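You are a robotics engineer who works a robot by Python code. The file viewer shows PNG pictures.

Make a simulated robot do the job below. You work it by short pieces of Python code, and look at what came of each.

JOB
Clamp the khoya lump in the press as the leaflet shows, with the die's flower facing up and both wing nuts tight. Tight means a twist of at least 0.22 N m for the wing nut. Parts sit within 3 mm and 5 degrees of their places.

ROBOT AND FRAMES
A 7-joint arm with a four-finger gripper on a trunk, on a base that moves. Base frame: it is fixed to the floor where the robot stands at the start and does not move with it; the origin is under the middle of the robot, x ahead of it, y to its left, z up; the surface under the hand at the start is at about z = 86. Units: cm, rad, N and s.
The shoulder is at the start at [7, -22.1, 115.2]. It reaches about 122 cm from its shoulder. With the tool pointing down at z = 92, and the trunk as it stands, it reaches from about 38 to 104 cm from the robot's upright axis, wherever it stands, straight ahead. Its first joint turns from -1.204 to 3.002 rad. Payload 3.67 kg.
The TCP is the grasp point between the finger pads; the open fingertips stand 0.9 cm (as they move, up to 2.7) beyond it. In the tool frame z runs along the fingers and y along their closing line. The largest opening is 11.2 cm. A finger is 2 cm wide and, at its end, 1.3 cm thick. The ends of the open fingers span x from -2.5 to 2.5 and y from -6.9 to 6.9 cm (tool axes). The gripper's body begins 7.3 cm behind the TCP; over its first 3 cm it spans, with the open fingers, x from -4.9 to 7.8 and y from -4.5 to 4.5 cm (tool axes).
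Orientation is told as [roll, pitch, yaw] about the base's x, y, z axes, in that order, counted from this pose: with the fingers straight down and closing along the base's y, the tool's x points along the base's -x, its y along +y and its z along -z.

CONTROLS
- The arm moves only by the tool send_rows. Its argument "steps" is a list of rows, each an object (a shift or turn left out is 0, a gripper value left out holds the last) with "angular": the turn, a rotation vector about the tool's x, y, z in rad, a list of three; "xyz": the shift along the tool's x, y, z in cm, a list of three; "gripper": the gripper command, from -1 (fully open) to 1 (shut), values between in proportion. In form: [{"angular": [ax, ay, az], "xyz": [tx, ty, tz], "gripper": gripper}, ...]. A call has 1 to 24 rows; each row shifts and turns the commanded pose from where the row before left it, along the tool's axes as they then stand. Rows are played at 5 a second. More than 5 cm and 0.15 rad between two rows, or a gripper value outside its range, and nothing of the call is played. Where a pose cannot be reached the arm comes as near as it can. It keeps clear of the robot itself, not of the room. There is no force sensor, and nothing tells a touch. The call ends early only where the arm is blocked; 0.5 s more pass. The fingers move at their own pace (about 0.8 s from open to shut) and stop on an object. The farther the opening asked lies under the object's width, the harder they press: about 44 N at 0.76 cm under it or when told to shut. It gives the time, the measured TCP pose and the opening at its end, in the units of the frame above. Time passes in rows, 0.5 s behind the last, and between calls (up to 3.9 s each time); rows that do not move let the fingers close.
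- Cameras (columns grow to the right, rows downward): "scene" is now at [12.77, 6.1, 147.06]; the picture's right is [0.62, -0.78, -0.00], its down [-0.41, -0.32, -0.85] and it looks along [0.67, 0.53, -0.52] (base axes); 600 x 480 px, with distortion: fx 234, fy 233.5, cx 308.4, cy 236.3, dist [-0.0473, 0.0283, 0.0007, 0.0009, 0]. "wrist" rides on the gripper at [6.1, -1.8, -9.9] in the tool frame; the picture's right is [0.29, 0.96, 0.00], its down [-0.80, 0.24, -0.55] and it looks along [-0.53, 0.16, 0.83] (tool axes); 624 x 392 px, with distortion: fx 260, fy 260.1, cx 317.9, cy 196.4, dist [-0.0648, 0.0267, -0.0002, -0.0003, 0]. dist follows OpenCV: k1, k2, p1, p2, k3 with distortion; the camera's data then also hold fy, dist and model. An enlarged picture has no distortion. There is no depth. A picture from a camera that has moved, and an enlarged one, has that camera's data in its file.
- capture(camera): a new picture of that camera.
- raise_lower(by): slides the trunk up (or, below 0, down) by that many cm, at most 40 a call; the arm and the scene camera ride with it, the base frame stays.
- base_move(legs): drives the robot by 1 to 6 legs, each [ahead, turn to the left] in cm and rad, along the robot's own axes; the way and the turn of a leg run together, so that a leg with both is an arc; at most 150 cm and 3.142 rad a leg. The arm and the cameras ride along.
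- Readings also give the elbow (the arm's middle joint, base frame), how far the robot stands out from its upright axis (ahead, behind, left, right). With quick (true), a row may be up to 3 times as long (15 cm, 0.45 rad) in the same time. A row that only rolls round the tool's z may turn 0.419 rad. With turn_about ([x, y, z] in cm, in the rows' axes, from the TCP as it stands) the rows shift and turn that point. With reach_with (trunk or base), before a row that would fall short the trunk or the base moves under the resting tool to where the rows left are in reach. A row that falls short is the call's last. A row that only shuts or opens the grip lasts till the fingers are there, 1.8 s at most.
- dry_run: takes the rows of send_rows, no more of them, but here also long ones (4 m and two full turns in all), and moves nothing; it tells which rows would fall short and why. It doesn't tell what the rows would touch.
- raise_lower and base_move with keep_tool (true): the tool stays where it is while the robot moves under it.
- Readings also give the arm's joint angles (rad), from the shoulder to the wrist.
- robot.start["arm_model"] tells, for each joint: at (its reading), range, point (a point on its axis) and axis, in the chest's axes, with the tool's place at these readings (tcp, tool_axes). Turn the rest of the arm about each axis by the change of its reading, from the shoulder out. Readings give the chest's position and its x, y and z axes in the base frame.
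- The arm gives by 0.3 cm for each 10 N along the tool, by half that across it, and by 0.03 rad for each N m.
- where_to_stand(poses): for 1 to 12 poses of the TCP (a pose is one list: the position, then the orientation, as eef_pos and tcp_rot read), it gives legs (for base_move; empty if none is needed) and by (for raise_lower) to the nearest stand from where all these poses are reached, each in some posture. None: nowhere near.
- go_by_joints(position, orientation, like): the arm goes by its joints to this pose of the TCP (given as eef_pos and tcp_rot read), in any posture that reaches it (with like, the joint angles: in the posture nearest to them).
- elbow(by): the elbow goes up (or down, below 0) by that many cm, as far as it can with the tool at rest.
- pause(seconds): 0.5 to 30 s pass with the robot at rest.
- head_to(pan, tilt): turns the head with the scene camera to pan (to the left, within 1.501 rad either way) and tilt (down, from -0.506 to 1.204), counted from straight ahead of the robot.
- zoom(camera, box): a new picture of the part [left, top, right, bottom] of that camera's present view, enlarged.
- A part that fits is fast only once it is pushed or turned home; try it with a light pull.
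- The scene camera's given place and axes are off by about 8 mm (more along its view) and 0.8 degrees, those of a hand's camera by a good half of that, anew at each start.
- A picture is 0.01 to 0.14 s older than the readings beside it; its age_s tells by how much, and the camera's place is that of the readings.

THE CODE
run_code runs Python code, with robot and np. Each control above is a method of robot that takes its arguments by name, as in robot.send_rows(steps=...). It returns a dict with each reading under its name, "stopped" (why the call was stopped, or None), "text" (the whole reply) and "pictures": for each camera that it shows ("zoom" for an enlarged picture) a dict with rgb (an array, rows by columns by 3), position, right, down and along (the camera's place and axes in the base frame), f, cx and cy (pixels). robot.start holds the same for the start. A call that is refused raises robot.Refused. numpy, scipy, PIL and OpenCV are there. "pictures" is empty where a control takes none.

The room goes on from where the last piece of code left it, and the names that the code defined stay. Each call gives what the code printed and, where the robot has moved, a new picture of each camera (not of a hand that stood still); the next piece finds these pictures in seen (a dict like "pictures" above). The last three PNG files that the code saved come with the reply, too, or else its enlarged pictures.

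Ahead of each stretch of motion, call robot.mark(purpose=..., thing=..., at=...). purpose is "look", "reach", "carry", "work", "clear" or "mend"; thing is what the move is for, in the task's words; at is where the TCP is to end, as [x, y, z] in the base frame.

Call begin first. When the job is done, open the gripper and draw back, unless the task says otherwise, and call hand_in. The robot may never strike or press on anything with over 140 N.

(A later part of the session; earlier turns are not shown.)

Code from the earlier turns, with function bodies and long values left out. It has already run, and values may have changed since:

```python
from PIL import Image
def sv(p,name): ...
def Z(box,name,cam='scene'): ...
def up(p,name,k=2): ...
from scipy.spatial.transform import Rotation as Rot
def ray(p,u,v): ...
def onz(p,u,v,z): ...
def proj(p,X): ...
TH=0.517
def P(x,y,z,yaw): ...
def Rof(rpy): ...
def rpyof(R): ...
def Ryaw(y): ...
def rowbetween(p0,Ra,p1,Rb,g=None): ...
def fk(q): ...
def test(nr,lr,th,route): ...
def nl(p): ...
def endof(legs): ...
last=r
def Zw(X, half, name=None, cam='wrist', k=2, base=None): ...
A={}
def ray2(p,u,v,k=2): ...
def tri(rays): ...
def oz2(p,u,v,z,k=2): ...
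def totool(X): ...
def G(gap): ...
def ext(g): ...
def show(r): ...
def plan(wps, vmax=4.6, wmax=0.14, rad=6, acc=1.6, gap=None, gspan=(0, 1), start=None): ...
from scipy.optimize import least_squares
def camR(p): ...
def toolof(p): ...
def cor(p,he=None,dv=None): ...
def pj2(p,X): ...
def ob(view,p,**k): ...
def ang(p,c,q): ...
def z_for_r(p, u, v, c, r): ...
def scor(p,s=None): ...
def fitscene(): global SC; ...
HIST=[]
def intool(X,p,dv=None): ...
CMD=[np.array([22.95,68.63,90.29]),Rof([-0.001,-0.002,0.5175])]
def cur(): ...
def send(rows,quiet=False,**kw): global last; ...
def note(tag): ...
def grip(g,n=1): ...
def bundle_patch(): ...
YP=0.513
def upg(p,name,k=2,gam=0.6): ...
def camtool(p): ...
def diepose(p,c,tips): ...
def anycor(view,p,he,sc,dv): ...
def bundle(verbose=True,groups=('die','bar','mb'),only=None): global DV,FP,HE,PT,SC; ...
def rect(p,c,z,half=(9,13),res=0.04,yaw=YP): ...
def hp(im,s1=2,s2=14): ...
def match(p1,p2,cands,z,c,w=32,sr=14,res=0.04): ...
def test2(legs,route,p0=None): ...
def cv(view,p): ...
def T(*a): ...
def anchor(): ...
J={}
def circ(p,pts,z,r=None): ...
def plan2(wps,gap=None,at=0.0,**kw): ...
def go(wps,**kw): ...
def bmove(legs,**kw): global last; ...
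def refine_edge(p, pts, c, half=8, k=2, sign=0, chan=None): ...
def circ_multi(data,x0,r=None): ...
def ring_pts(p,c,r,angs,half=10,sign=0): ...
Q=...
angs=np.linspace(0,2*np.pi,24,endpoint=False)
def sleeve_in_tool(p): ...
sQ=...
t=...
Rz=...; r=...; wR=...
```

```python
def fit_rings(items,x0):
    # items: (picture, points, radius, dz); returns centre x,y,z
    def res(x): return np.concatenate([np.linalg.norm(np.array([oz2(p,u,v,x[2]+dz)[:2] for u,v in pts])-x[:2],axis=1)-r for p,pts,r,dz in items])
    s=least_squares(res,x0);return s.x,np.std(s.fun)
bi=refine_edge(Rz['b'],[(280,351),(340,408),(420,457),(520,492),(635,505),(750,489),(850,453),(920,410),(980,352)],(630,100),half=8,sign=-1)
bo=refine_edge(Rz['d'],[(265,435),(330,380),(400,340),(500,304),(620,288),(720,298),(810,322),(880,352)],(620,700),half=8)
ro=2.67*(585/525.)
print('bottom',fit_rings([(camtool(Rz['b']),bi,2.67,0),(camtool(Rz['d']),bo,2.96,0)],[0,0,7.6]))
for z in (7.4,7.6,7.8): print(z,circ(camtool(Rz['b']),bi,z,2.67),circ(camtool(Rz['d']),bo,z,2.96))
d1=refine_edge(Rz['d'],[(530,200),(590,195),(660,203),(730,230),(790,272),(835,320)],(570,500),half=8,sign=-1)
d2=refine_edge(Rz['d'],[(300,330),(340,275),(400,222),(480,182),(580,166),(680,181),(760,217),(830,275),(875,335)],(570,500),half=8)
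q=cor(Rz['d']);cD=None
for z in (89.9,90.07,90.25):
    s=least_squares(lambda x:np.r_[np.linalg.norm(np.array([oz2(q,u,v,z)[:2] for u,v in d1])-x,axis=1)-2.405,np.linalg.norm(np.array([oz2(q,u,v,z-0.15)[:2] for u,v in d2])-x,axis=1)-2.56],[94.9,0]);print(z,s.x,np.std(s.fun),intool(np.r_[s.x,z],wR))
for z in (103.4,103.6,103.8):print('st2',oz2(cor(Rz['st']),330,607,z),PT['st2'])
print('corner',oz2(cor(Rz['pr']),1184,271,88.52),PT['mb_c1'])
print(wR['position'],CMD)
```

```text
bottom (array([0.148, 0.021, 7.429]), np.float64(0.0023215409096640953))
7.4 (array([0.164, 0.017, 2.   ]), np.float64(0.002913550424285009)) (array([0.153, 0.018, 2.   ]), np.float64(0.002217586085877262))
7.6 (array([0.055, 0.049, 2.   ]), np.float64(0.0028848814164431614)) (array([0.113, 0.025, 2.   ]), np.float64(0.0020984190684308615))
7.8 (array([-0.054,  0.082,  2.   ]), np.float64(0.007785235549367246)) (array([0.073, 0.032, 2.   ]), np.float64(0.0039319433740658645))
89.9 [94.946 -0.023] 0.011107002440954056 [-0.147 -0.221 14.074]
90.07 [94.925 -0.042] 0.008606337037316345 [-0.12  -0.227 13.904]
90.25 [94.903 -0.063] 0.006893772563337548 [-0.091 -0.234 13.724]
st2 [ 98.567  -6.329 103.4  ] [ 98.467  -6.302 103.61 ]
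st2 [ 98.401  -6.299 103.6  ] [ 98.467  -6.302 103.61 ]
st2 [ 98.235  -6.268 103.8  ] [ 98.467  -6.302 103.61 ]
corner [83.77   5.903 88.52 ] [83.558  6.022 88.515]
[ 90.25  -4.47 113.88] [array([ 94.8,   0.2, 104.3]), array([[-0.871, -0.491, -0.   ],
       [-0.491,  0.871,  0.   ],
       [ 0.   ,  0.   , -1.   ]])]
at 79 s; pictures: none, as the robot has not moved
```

```python
d=CMD[1]@np.array([-0.295,-0.23,0]);c=CMD[0]+d
r=go([(c[0],c[1],c[2]-0.8,YP),(c[0],c[1],c[2]-5.9,YP)],vmax=1.3,acc=0.4,rad=0.5);print(r['chest axes'])
wS=note('S');Sz={}
Sz['pr']=Z([120,0,540,200],'a.png','wrist');upg(Sz['pr'],'a.png')
Sz['sc']=Zw(PT['pin']+[0,0,2],22,None,cam='scene');upg(Sz['sc'],'b.png')
Sz['d']=Z([265,70,365,133],'c.png','wrist');upg(Sz['d'],'c.png')
```

```text
7 rows
t 80.3 pos [94.91, 0.06, 98.35] rot [-0.003, -0.003, 0.51] gap 5.85 q [2.147, 0.78, 0.637, 1.269, -1.018, -1.251, -0.012] elbow [52.87, -18.99, 133.53] trunk [-60.0, 24.0] stopped None
[[0.9576, 0.2881, -0.0004], [-0.2881, 0.9576, 0.0009], [0.0007, -0.0008, 1.0]]
S cmd [95.17   0.144 98.4  ] [0.    0.    0.513] | d eef [-0.26  -0.084 -0.05 ] cam [-0.184 -0.137  0.004] fk [-0.363 -0.032 -0.054] | drot [-0.003, -0.003, -0.003] [-0.0016, -0.0053, -0.0006] [-0.0032, -0.0034, -0.0011]
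at 80 s; pictures: scene, wrist, a.png, b.png, c.png
```

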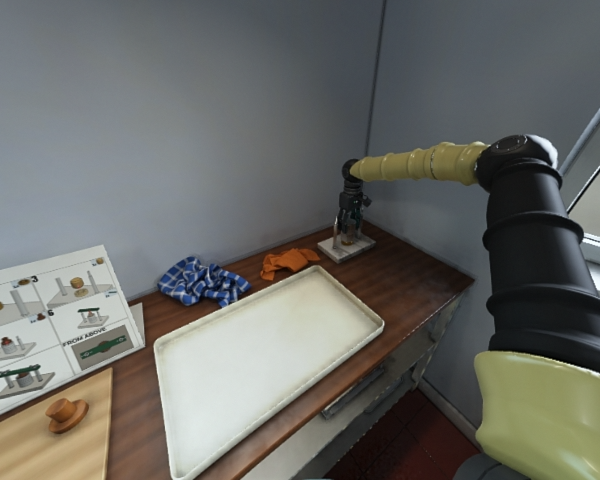

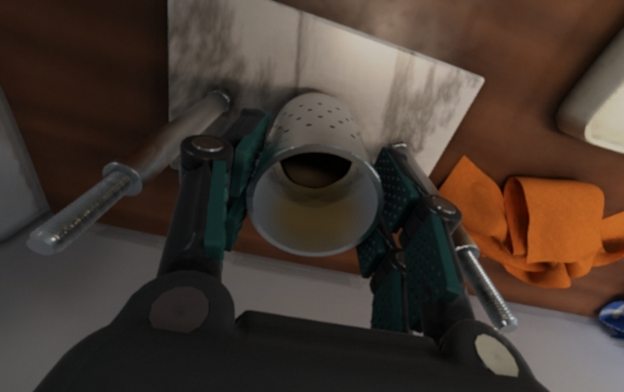

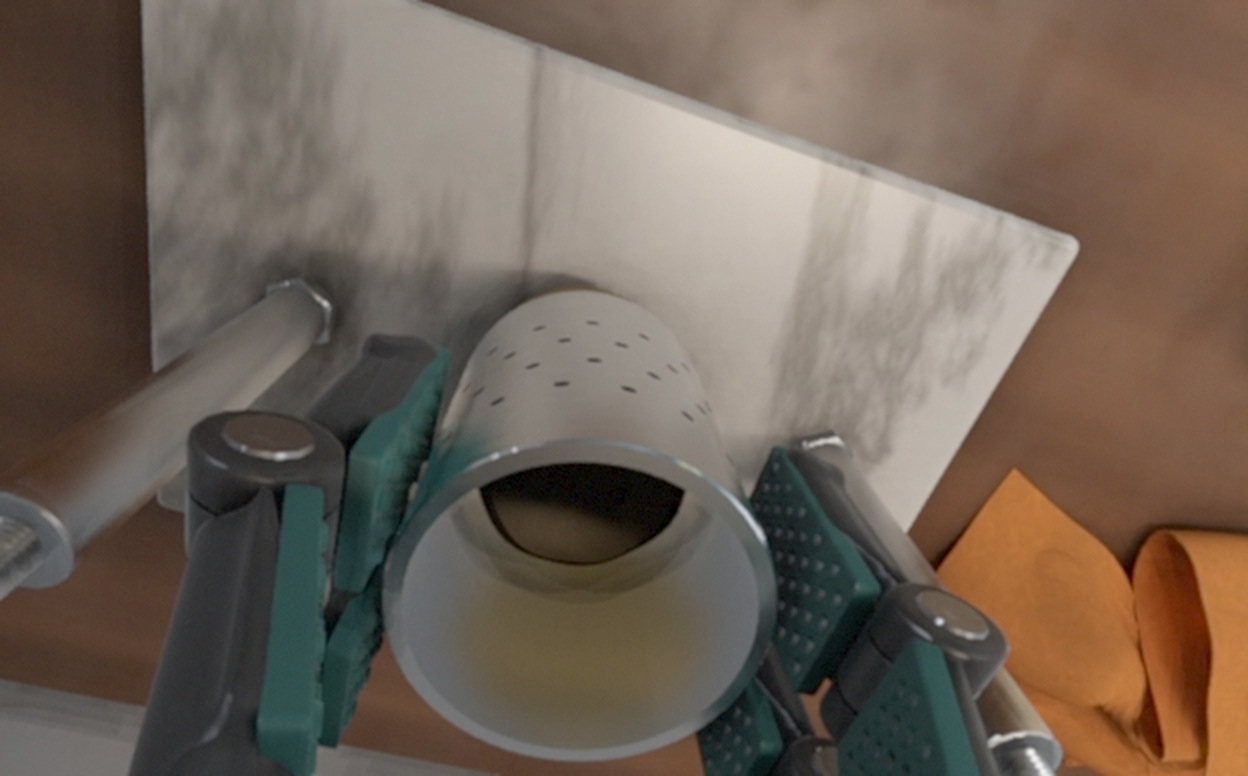

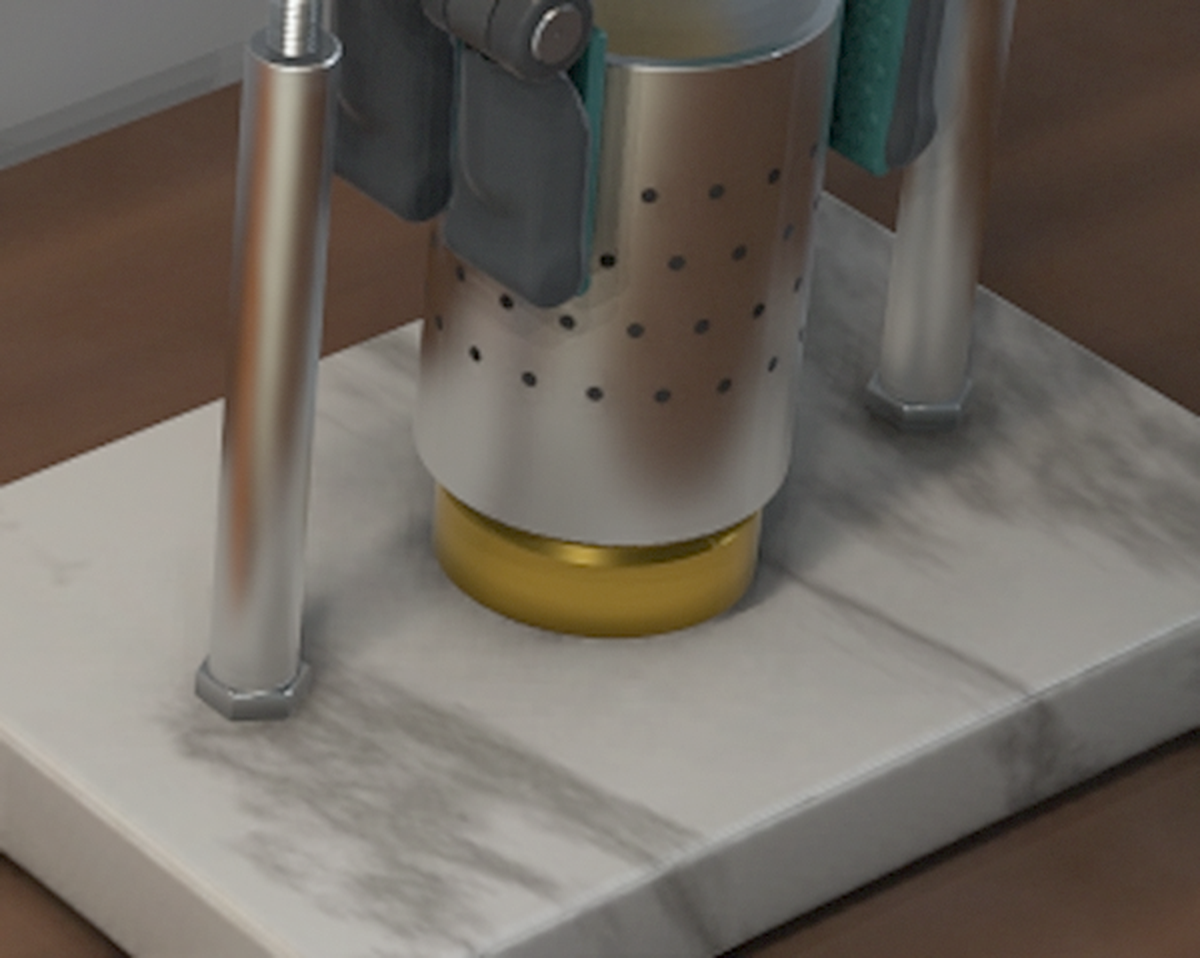

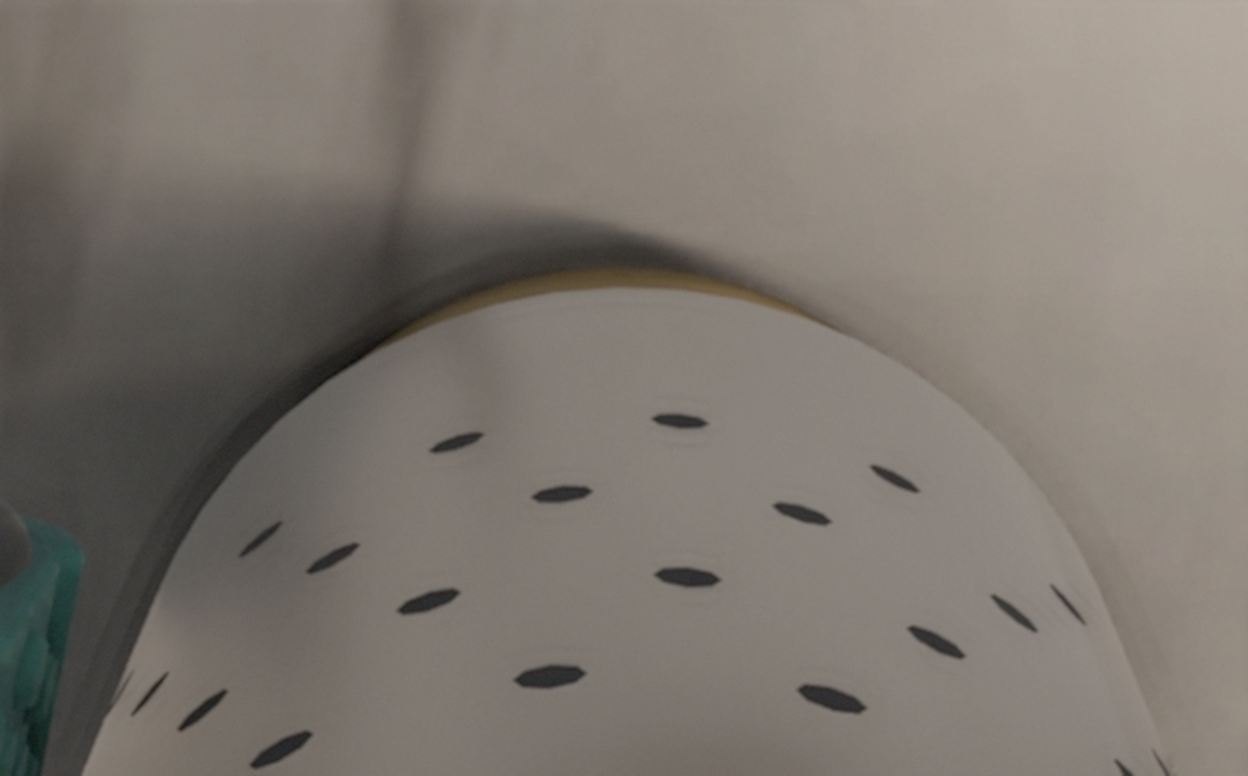

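```python
d3=refine_edge(Sz['d'],[(410,324),(450,304),(500,286),(560,272),(620,268),(680,274),(740,289),(790,308)],(620,700),half=7,sign=-1)
zt=(toolof(wS)[0][2]-0.05)-88.65
print(zt,circ(camtool(Sz['d']),d3,zt,2.56))
d0=refine_edge(Rz['d'],[(330,265),(400,190),(480,148),(590,131),(680,144),(760,183),(830,243)],(570,500),half=8)
print('R same edge',circ(camtool(Rz['d']),d0,104.15-88.65,2.56))
e=circ(camtool(Sz['d']),d3,zt,2.56)[0][:2]-circ(camtool(Rz['d']),d0,104.15-88.65,2.56)[0][:2]+np.array([-0.147,-0.22])-np.array([0.148,0.021]);print('offset',e)
```

```text
9.704242563254894 (array([ 0.134, -0.053,  2.   ]), np.float64(0.011769700353697796))
R same edge (array([-0.116, -0.216,  2.   ]), np.float64(0.008229832186822569))
offset [-0.045 -0.078]
at 80 s; pictures: none, as the robot has not moved
```

```python
d=CMD[1]@np.array([-0.04,-0.07,0]);c=CMD[0]+d
r=go([(c[0],c[1],c[2]-0.3,YP),(c[0],c[1],c[2]-2.5,YP)],vmax=0.55,acc=0.3,rad=0.2);print(r['chest axes'])
wT=note('T');Tz={}
Tz['s']=Z([205,100,425,300],'a.png','wrist');upg(Tz['s'],'a.png')
Tz['sc']=Zw(PT['pin']+[0,0,2],22,None,cam='scene');upg(Tz['sc'],'b.png')
```

```text
6 rows
t 81.7 pos [95.16, 0.03, 96.19] rot [-0.005, -0.001, 0.512] gap 5.85 q [2.122, 0.775, 0.628, 1.265, -1.016, -1.222, -0.016] elbow [53.43, -18.7, 132.85] trunk [-60.0, 24.0] stopped None
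[[0.9577, 0.2879, 0.0002], [-0.2879, 0.9577, 0.0005], [-0.0001, -0.0005, 1.0]]
T cmd [95.239  0.103 95.9  ] [0.    0.    0.513] | d eef [-0.079 -0.073  0.29 ] cam [-0.124 -0.074  0.486] fk [-0.077 -0.048  0.44 ] | drot [-0.005, -0.001, -0.001] [-0.0024, -0.0025, -0.0002] [-0.0046, -0.0027, -0.0002]
at 82 s; pictures: scene, wrist, a.png, b.png
```

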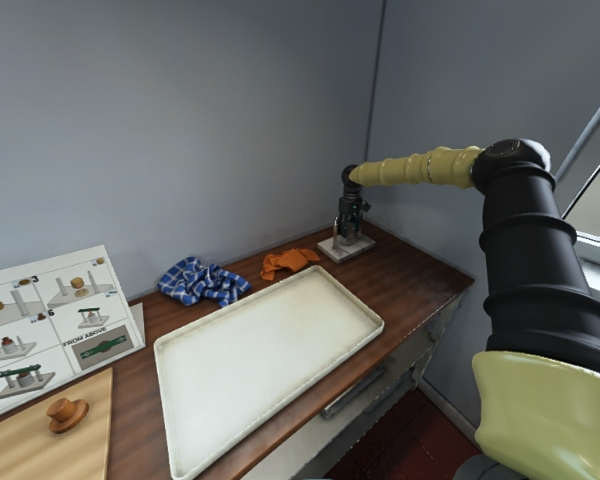

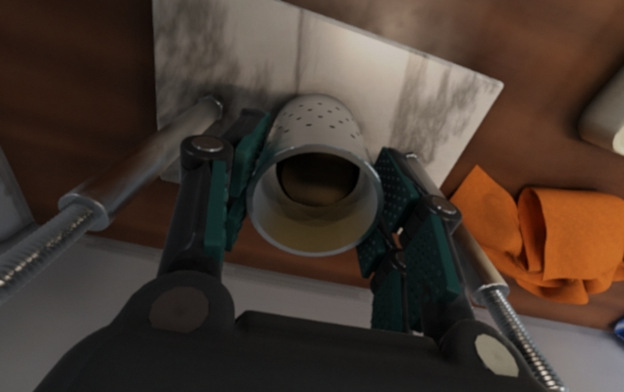

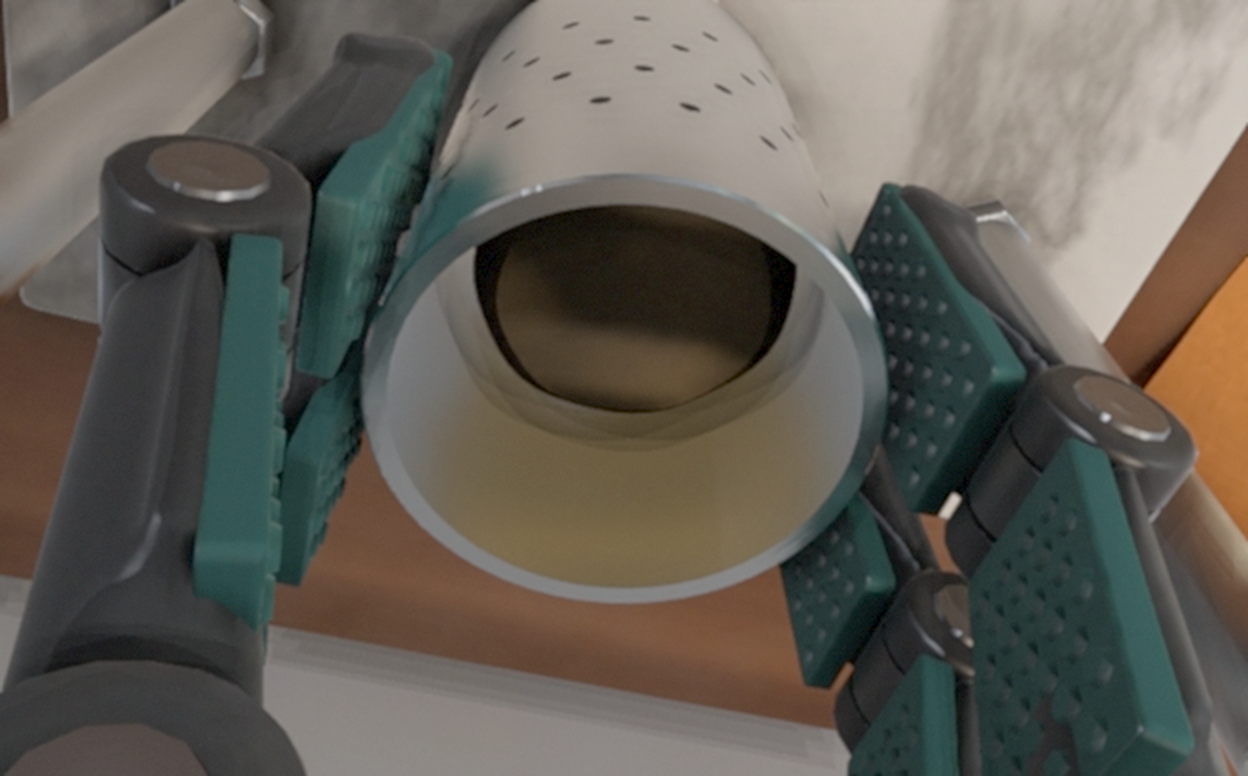

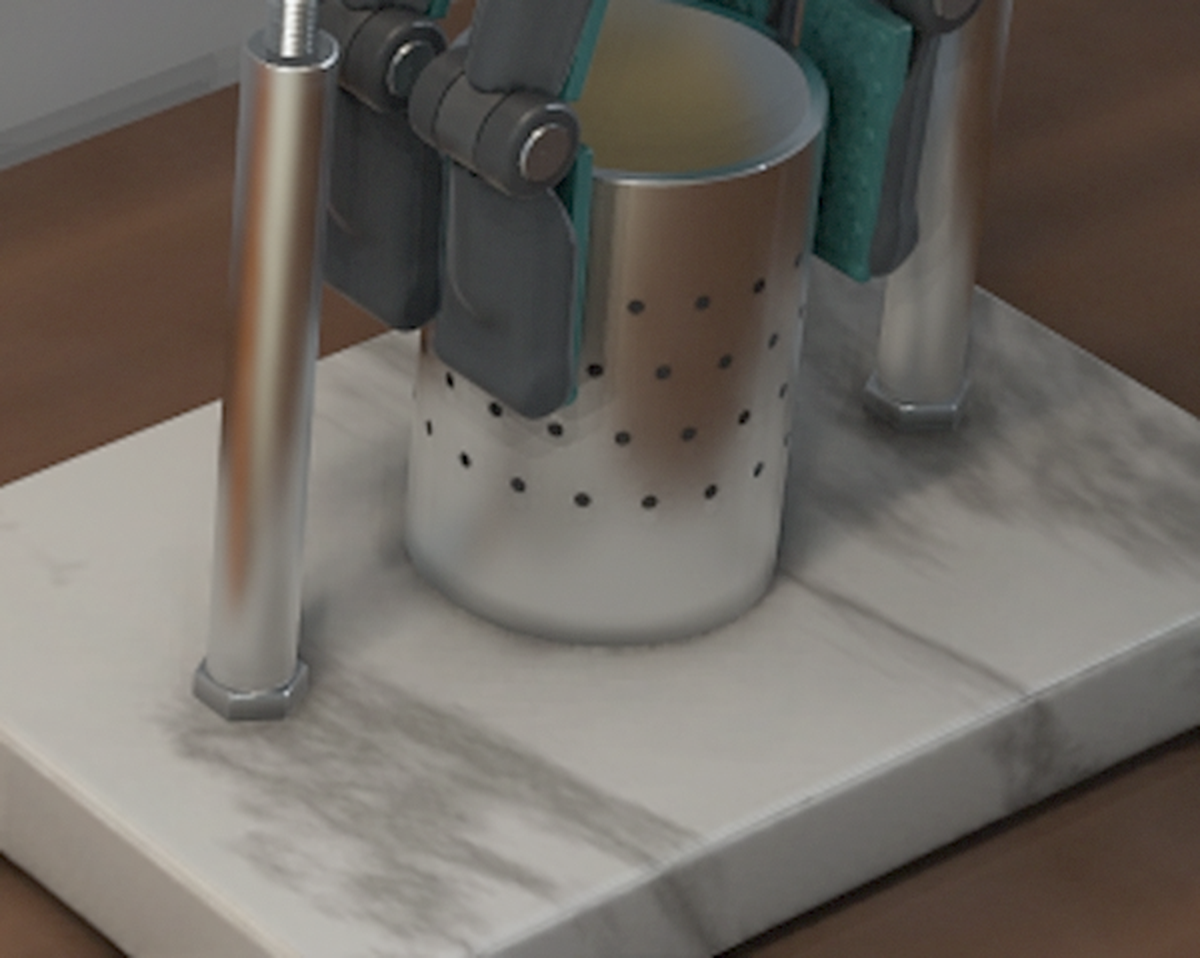

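```python
robot.mark(purpose='clear',thing='sleeve',at=[95.1,0.05,108])
r=send([dict(xyz=[0,0,-0.3],gripper=G(7.2)),dict()]+plan([(CMD[0][0],CMD[0][1],107,YP)],vmax=4,acc=1.3,start=(CMD[0]+[0,0,0.3],rpyof(CMD[1]))))
wU=note('U');U={}
U['s']=Zw(PT['pin']+[0,0,5],75,None,base=cor(wU));upg(U['s'],'a.png')
U['sc']=Zw(PT['pin']+[0,0,2],22,None,cam='scene');upg(U['sc'],'b.png')
U['pr']=Z([130,0,460,207],'c.png','wrist');upg(U['pr'],'c.png')
```

```text
t 83.7 pos [95.23, 0.05, 106.8] rot [-0.003, -0.001, 0.512] gap 7.19 q [2.229, 0.761, 0.651, 1.225, -0.986, -1.365, -0.037] elbow [51.39, -18.64, 137.01] trunk [-60.0, 24.0] stopped None
U cmd [ 95.239   0.103 107.   ] [0.    0.    0.513] | d eef [-0.009 -0.053 -0.2  ] cam [-0.122 -0.005 -0.11 ] fk [-0.07   0.034 -0.024] | drot [-0.003, -0.001, -0.001] [-0.0013, -0.0045, -0.0002] [-0.0024, -0.0025, 0.0008]
at 84 s; pictures: scene, wrist, a.png, b.png, c.png
```

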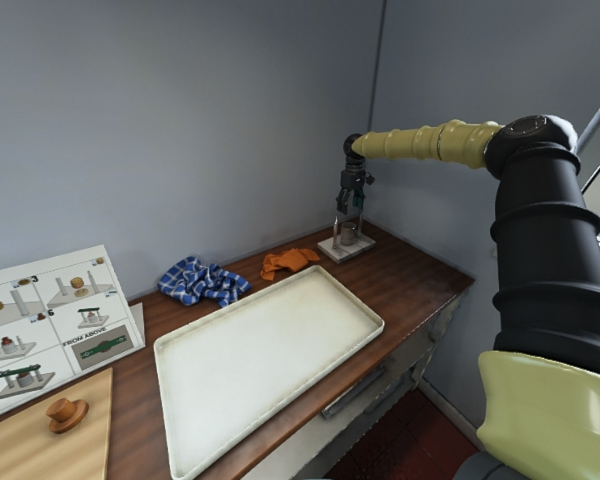

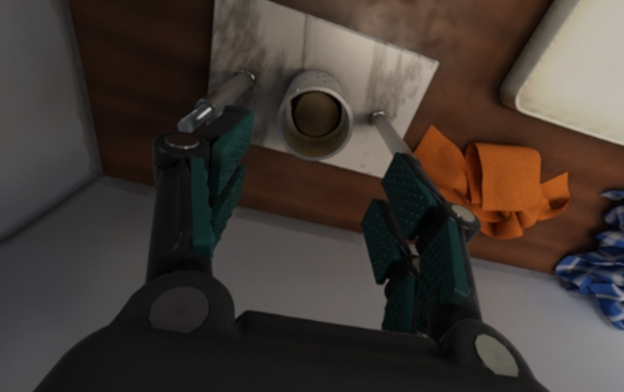

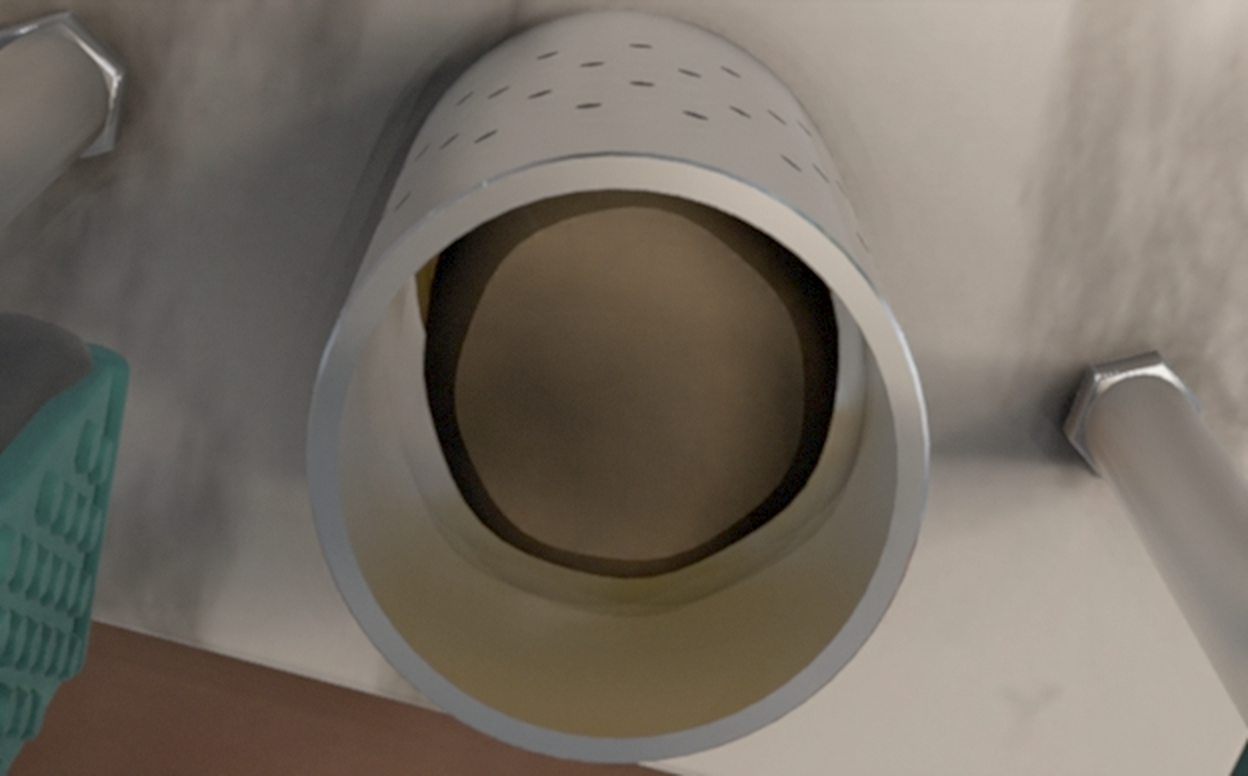

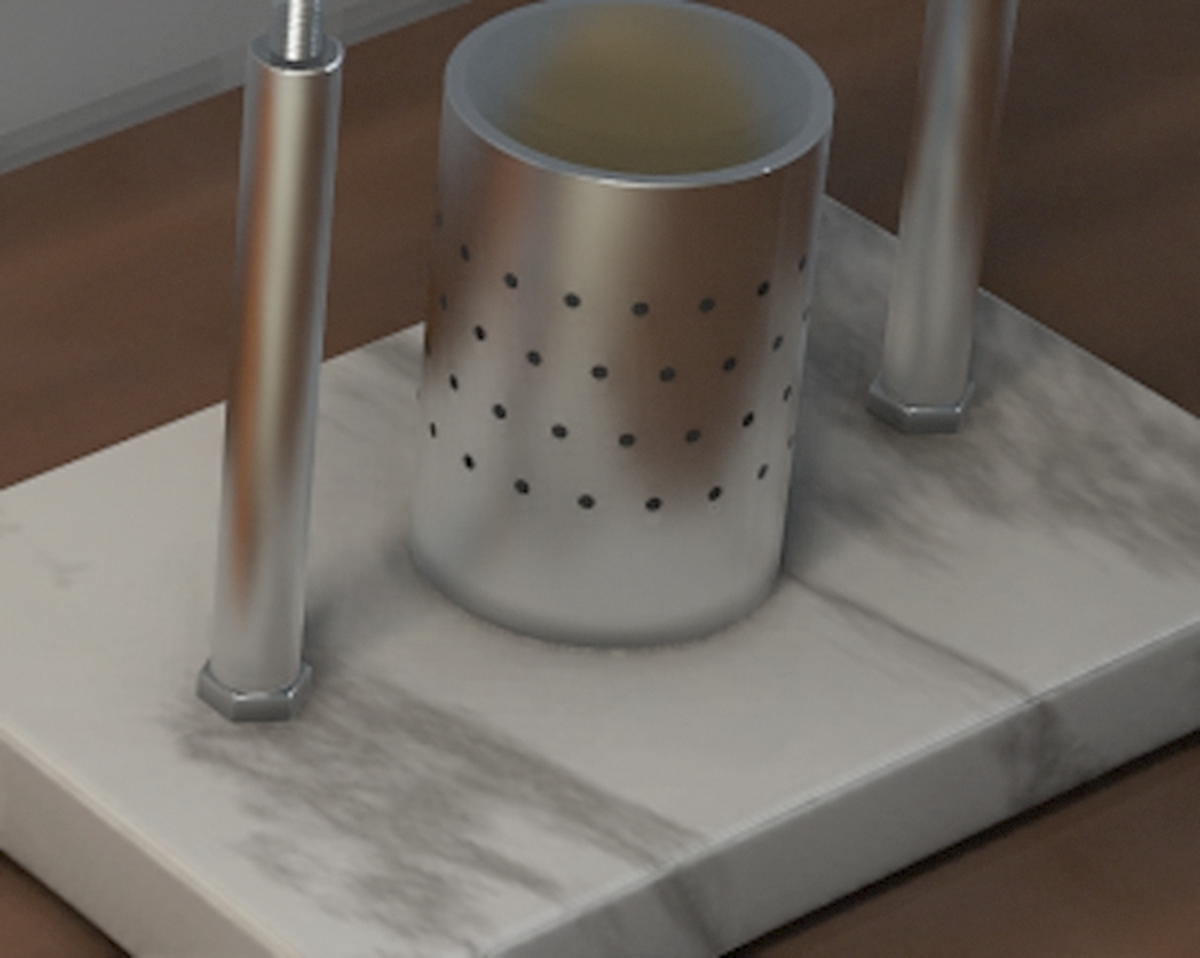

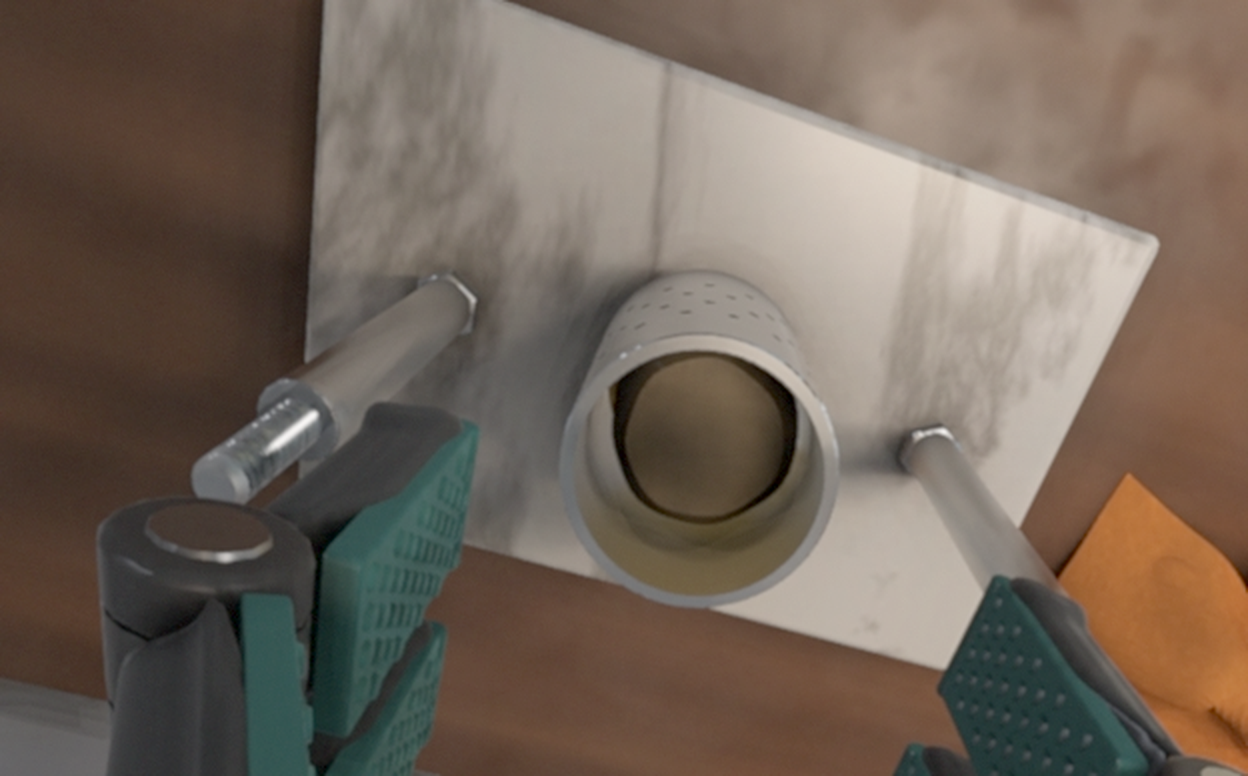

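```python
si=refine_edge(U['s'],[(625,189),(520,207),(440,250),(730,218),(810,268),(885,380),(897,480),(870,590),(790,685),(700,727),(610,738),(510,712),(420,650),(355,550)],(620,460),half=7)
for z in (96.9,97.05,97.2,97.35): print(z,circ(cor(U['s']),si,z))
print('st2',oz2(cor(U['pr']),217,479,103.61),'corner',oz2(cor(U['pr']),1157,241,88.52))
def local_scene(p,obs):
    q=scor(p)
    def mk(x):
        r=dict(q);r['cx']=q['cx']+x[0];r['cy']=q['cy']+x[1];return r
    s=least_squares(lambda x:np.concatenate([pj2(mk(x),X)[0]-uv for X,uv in obs]),[0,0]);print('scene shift',s.x,s.fun.round(1));return mk(s.x)
b1=np.r_[PT['st1'][:2],88.52];b2=np.r_[PT['st2'][:2],88.52]
qs=local_scene(U['sc'],[(np.r_[b1[:2],100.2],(297,48))])
from PIL import ImageDraw
def overlay(p,name,rings=(),pts=(),gam=0.6,segs=()):
    im=Image.fromarray((255*(p['rgb']/255.)**gam).astype(np.uint8));im=im.resize((im.width*2,im.height*2),Image.LANCZOS);d=ImageDraw.Draw(im)
    for c,r in rings:
        a=np.linspace(0,2*np.pi,49)
        for u,v in pj2(p,np.array(c)+np.c_[r*np.cos(a),r*np.sin(a),0*a]): d.ellipse([u-1,v-1,u+1,v+1],fill=(255,0,0))
    for X in pts:
        u,v=pj2(p,X)[0];d.line([u-6,v,u+6,v],fill=(0,255,255));d.line([u,v-6,u,v+6],fill=(0,255,255))
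    for a,b in segs: d.line(list(pj2(p,[a,b]).ravel()),fill=(255,255,0))
    im.save(name)
cs=np.array([94.92,0.03,0])
overlay(qs,'a.png',rings=[(cs+[0,0,88.52],2.96),(cs+[0,0,97.05],2.96),(b1,0.95),(b2,0.95),(np.r_[b1[:2],100.2],0.72)])
pl=PT['plg'];q=cv('J',J['pl'])
print('stem r',circ(q,[(117,490),(210,403),(340,435),(470,535),(515,640),(420,714),(280,678),(160,580)],pl[2]-0.07))
disc=[(375,270),(420,165),(530,126),(700,160),(850,270),(950,420),(965,530),(900,617),(800,636),(700,620)]
print(circ_multi([(q,disc),(cv('A',A['pl']),[(405,330),(440,235),(540,185),(660,215),(760,320),(783,420),(750,520),(660,577),(590,574)])],[36.9,72.6,88.3,2.5]))
print('disc bottom',z_for_r(q,1000,285,pl,2.55),z_for_r(q,1055,430,pl,2.55))
```

```text
96.9 (array([95.115,  0.085,  2.703]), np.float64(0.00436222845998488))
97.05 (array([95.078,  0.048,  2.683]), np.float64(0.004329290274759002))
97.2 (array([95.042,  0.011,  2.662]), np.float64(0.004296352089529401))
97.35 (array([95.005, -0.025,  2.642]), np.float64(0.0042634139043037375))
st2 [ 98.376  -6.354 103.61 ] corner [83.708  5.934 88.52 ]
scene shift [ 4.762 -3.499] [0. 0.]
stem r (array([36.937, 72.682,  1.395]), np.float64(0.005990754984450974))
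(array([36.965, 72.672, 88.345,  2.565]), np.float64(0.023719519980298778))
disc bottom [np.float64(86.88936977039681), np.float64(80.74014324361313)] [np.float64(86.83822875193954), np.float64(82.8744746616594)]
at 84 s; pictures: a.png
```

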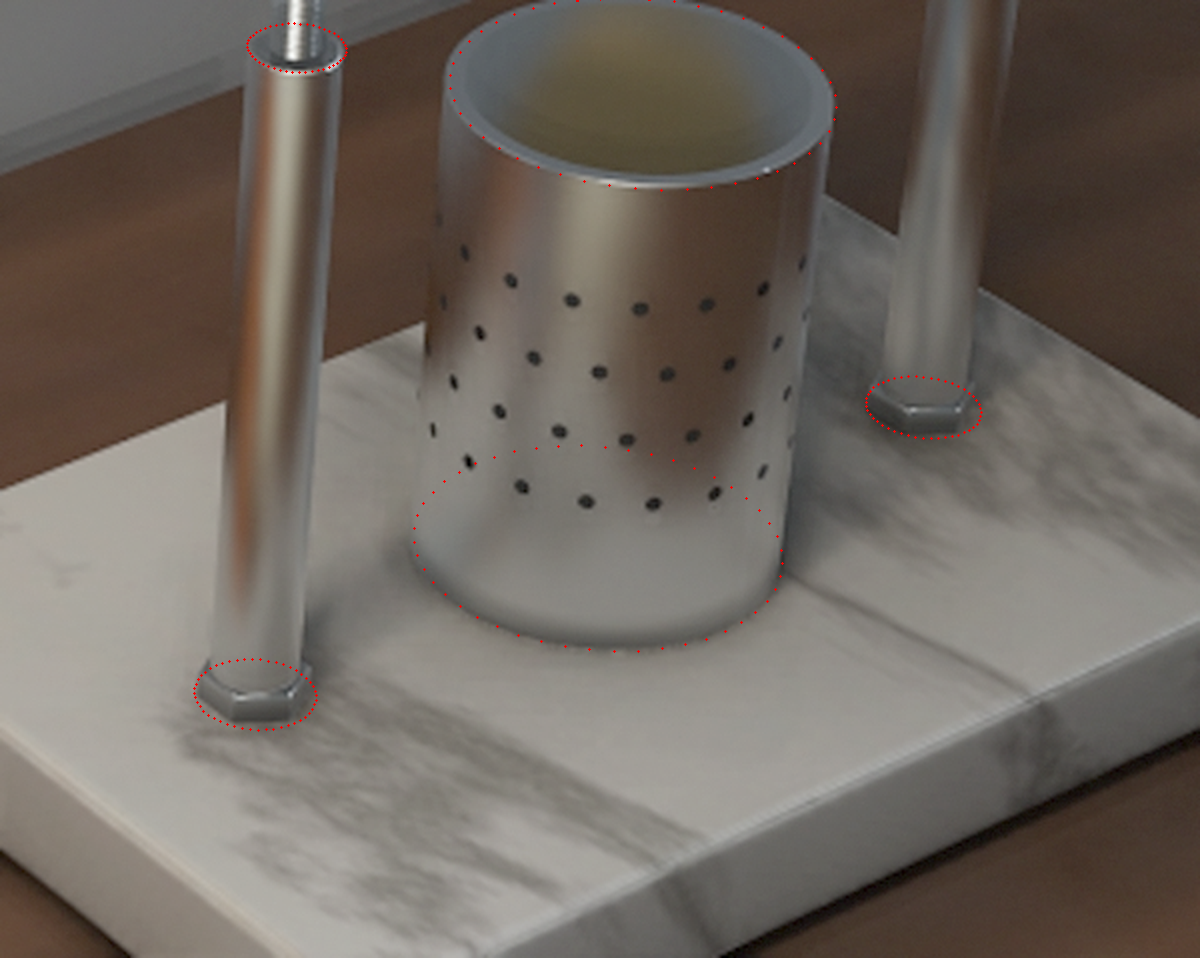

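```python
robot.mark(purpose='reach',thing='plunger',at=[36.95,72.66,92.7])
rows=plan2([(CMD[0][0],CMD[0][1],110.5,YP),(62,40,108,TH),(36.95,72.66,104,TH),(36.95,72.66,99,TH)],rad=4,vmax=4.9,acc=2.0,gap=5.2,at=0.3)
t=robot.dry_run(steps=rows[:24])['text'];print(len(rows),t)
if t.startswith('every'):
    r=send(rows);wV=note('V');V={};V['p']=Zw(pl-[0,0,2],70,'a.png',base=cor(wV))
```

```text
22 every row is in reach
t 89.2 pos [36.94, 72.83, 98.61] rot [-0.005, -0.003, 0.512] gap 5.2 q [2.304, -0.288, 1.044, 1.642, -0.742, -0.951, 1.227] elbow [41.22, 32.44, 146.48] trunk [-60.0, 24.0] stopped None
V cmd [36.95 72.66 99.  ] [0.    0.    0.517] | d eef [-0.01  0.17 -0.39] cam [ 0.046  0.212 -0.333] fk [-0.013  0.3   -0.278] | drot [-0.005, -0.003, -0.005] [-0.0023, -0.0043, -0.0055] [-0.003, -0.0027, -0.0053]
at 89 s; pictures: scene, wrist, a.png
```

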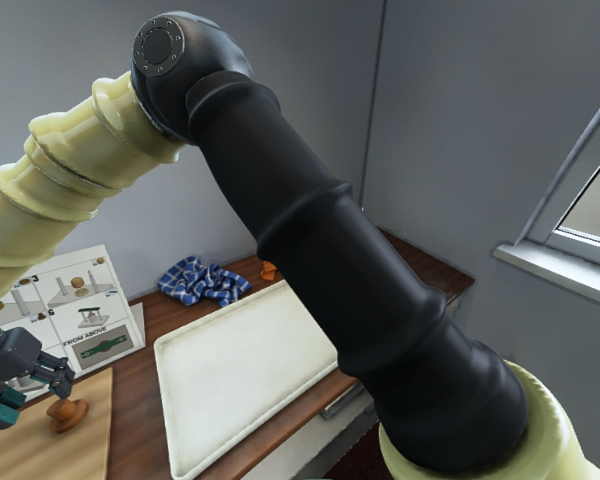

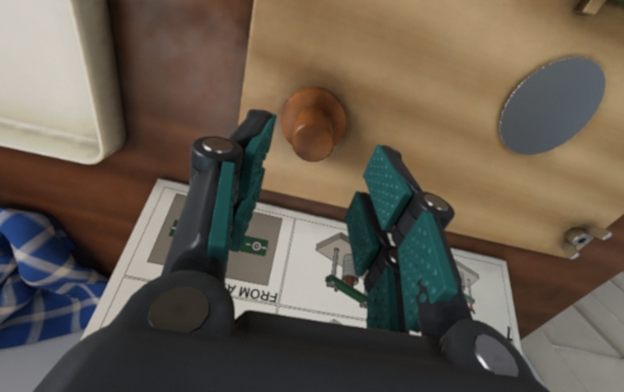

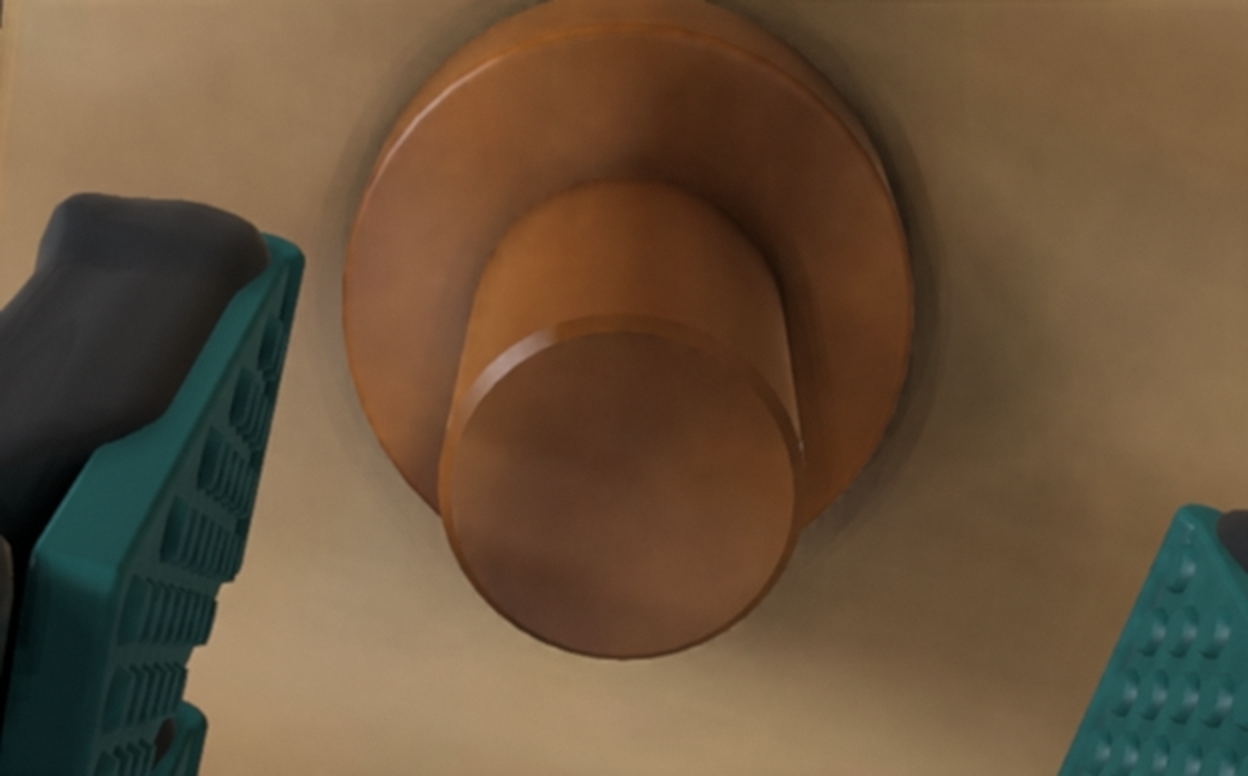

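```python
def anchor(rot=True):
    h=HIST[-1];CMD[0]=(h['eef']+h['cam']+h['fk'])/3
    if rot: CMD[1]=Rot.from_matrix([Rof(h[k]) for k in ('rot','crot','frot')]).mean().as_matrix()
st=refine_edge(V['p'],[(440,490),(455,560),(520,630),(620,659),(720,633),(785,565),(805,490)],(622,490),half=7)
dv_=refine_edge(V['p'],[(343,300),(355,385),(400,468),(360,205),(915,300),(900,400),(850,488),(895,200)],(630,290),half=7)
x,e=fit_rings([(cor(V['p']),st,1.395,0),(cor(V['p']),dv_,2.565,-4.0)],[36.95,72.66,92.3]);print(x,e)
dd=x+[0,0,0.07]-toolof(wV)[0]
anchor();tg=CMD[0]+dd+[0,0,0.3];print(tg)
r=go([(tg[0],tg[1],tg[2]+3,TH),(tg[0],tg[1],tg[2],TH)],vmax=2.5,acc=0.9,rad=1.5)
r=send([dict(gripper=G(2.0)),dict(),dict()])
wW=note('W');Wz={};Wz['p']=Z([235,95,395,245],'a.png','wrist');up(Wz['p'],'a.png')
```

```text
[36.959 72.65  92.476] 0.014340901791766524
[36.921 72.665 92.845]
5 rows
t 90.9 pos [36.95, 72.54, 92.8] rot [0.002, 0.002, 0.52] gap 5.2 q [2.248, -0.323, 0.988, 1.656, -0.78, -0.873, 1.243] elbow [41.81, 34.15, 143.94] trunk [-60.0, 24.0] stopped None
t 92.0 pos [36.9, 72.56, 92.8] rot [0.002, 0.002, 0.52] gap 2.6 q [2.248, -0.323, 0.988, 1.656, -0.78, -0.871, 1.243] elbow [41.81, 34.15, 143.94] trunk [-60.0, 24.0] stopped None
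W cmd [36.921 72.665 92.845] [-0.     0.     0.517] | d eef [-0.021 -0.105 -0.045] cam [ 0.016 -0.109  0.026] fk [-0.006 -0.06   0.036] | drot [0.002, 0.002, 0.003] [0.0017, 0.0045, 0.0039] [0.0018, 0.0035, 0.0016]
at 92 s; pictures: scene, wrist, a.png
```

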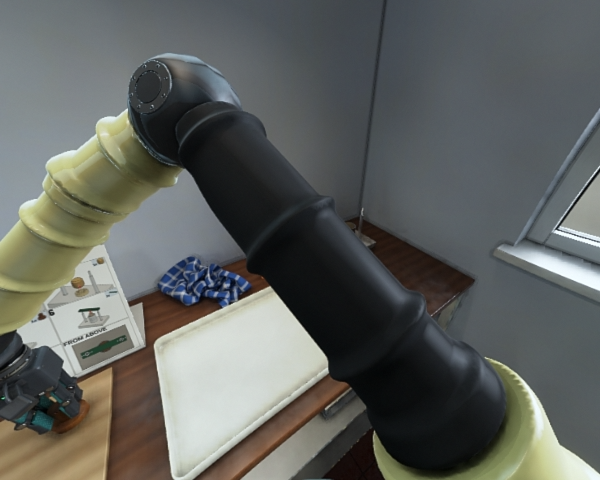

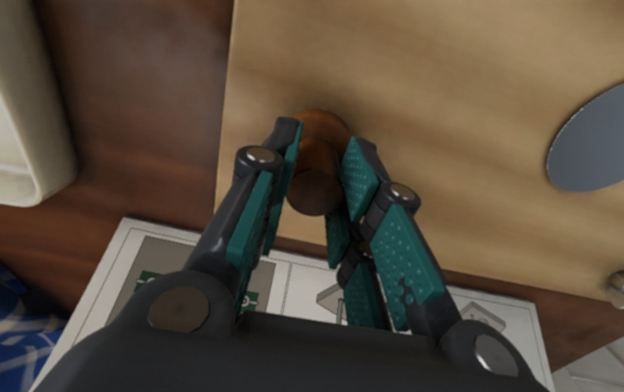

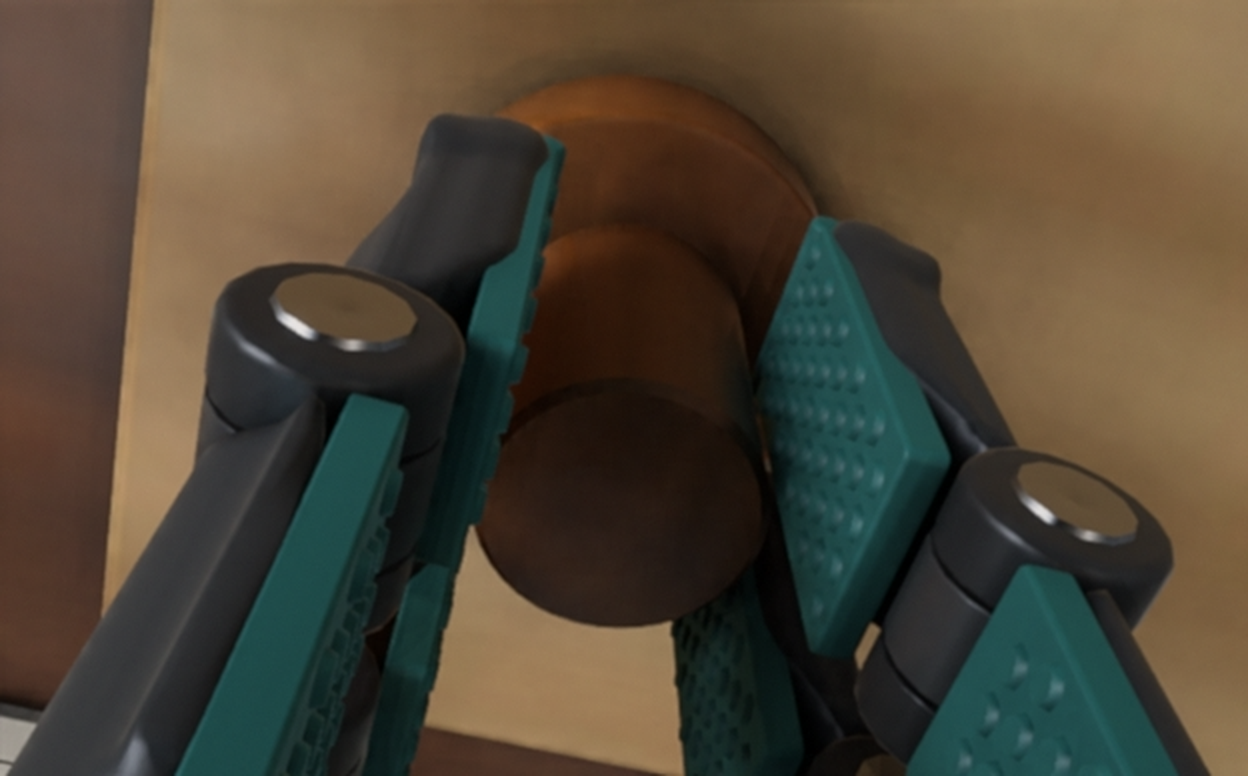

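```python
robot.mark(purpose='carry',thing='plunger',at=[95.0,0.05,100.4])
r=go([(CMD[0][0],CMD[0][1],101,TH),(60,42,112.5,TH),(90,6,112.5,YP)],rad=5,vmax=4.9,acc=1.5)
r=go([(95.05,0.1,112,YP),(95.05,0.1,105,YP)],rad=3,vmax=3.2,acc=1.0);print(r['chest axes'])
wX=note('X');Xz={}
Xz['p']=Z([235,75,395,225],'a.png','wrist');upg(Xz['p'],'a.png')
Xz['sc']=Zw(PT['pin']+[0,0,9],25,None,cam='scene');upg(Xz['sc'],'b.png')
Xz['pr']=Z([130,0,460,207],'c.png','wrist');upg(Xz['pr'],'c.png')
```

```text
22 rows
t 97.5 pos [90.2, 6.17, 112.49] rot [0.002, 0.004, 0.52] gap 2.6 q [2.327, 0.745, 0.681, 1.361, -0.979, -1.412, 0.093] elbow [49.28, -18.91, 140.61] trunk [-60.0, 24.0] stopped None
7 rows
t 99.3 pos [95.29, 0.32, 104.93] rot [-0.001, -0.001, 0.519] gap 2.6 q [2.203, 0.77, 0.663, 1.232, -1.0, -1.347, -0.037] elbow [51.95, -19.03, 136.08] trunk [-60.0, 24.0] stopped None
[[0.9576, 0.288, -0.0004], [-0.288, 0.9576, 0.0008], [0.0006, -0.0007, 1.0]]
X cmd [ 95.05   0.1  105.  ] [0.    0.    0.513] | d eef [ 0.24  0.22 -0.07] cam [ 0.156  0.08  -0.072] fk [ 0.277  0.184 -0.04 ] | drot [-0.001, -0.001, 0.006] [0.0002, -0.0021, 0.0068] [0.0004, -0.0019, 0.0075]
at 99 s; pictures: scene, wrist, a.png, b.png, c.png
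```

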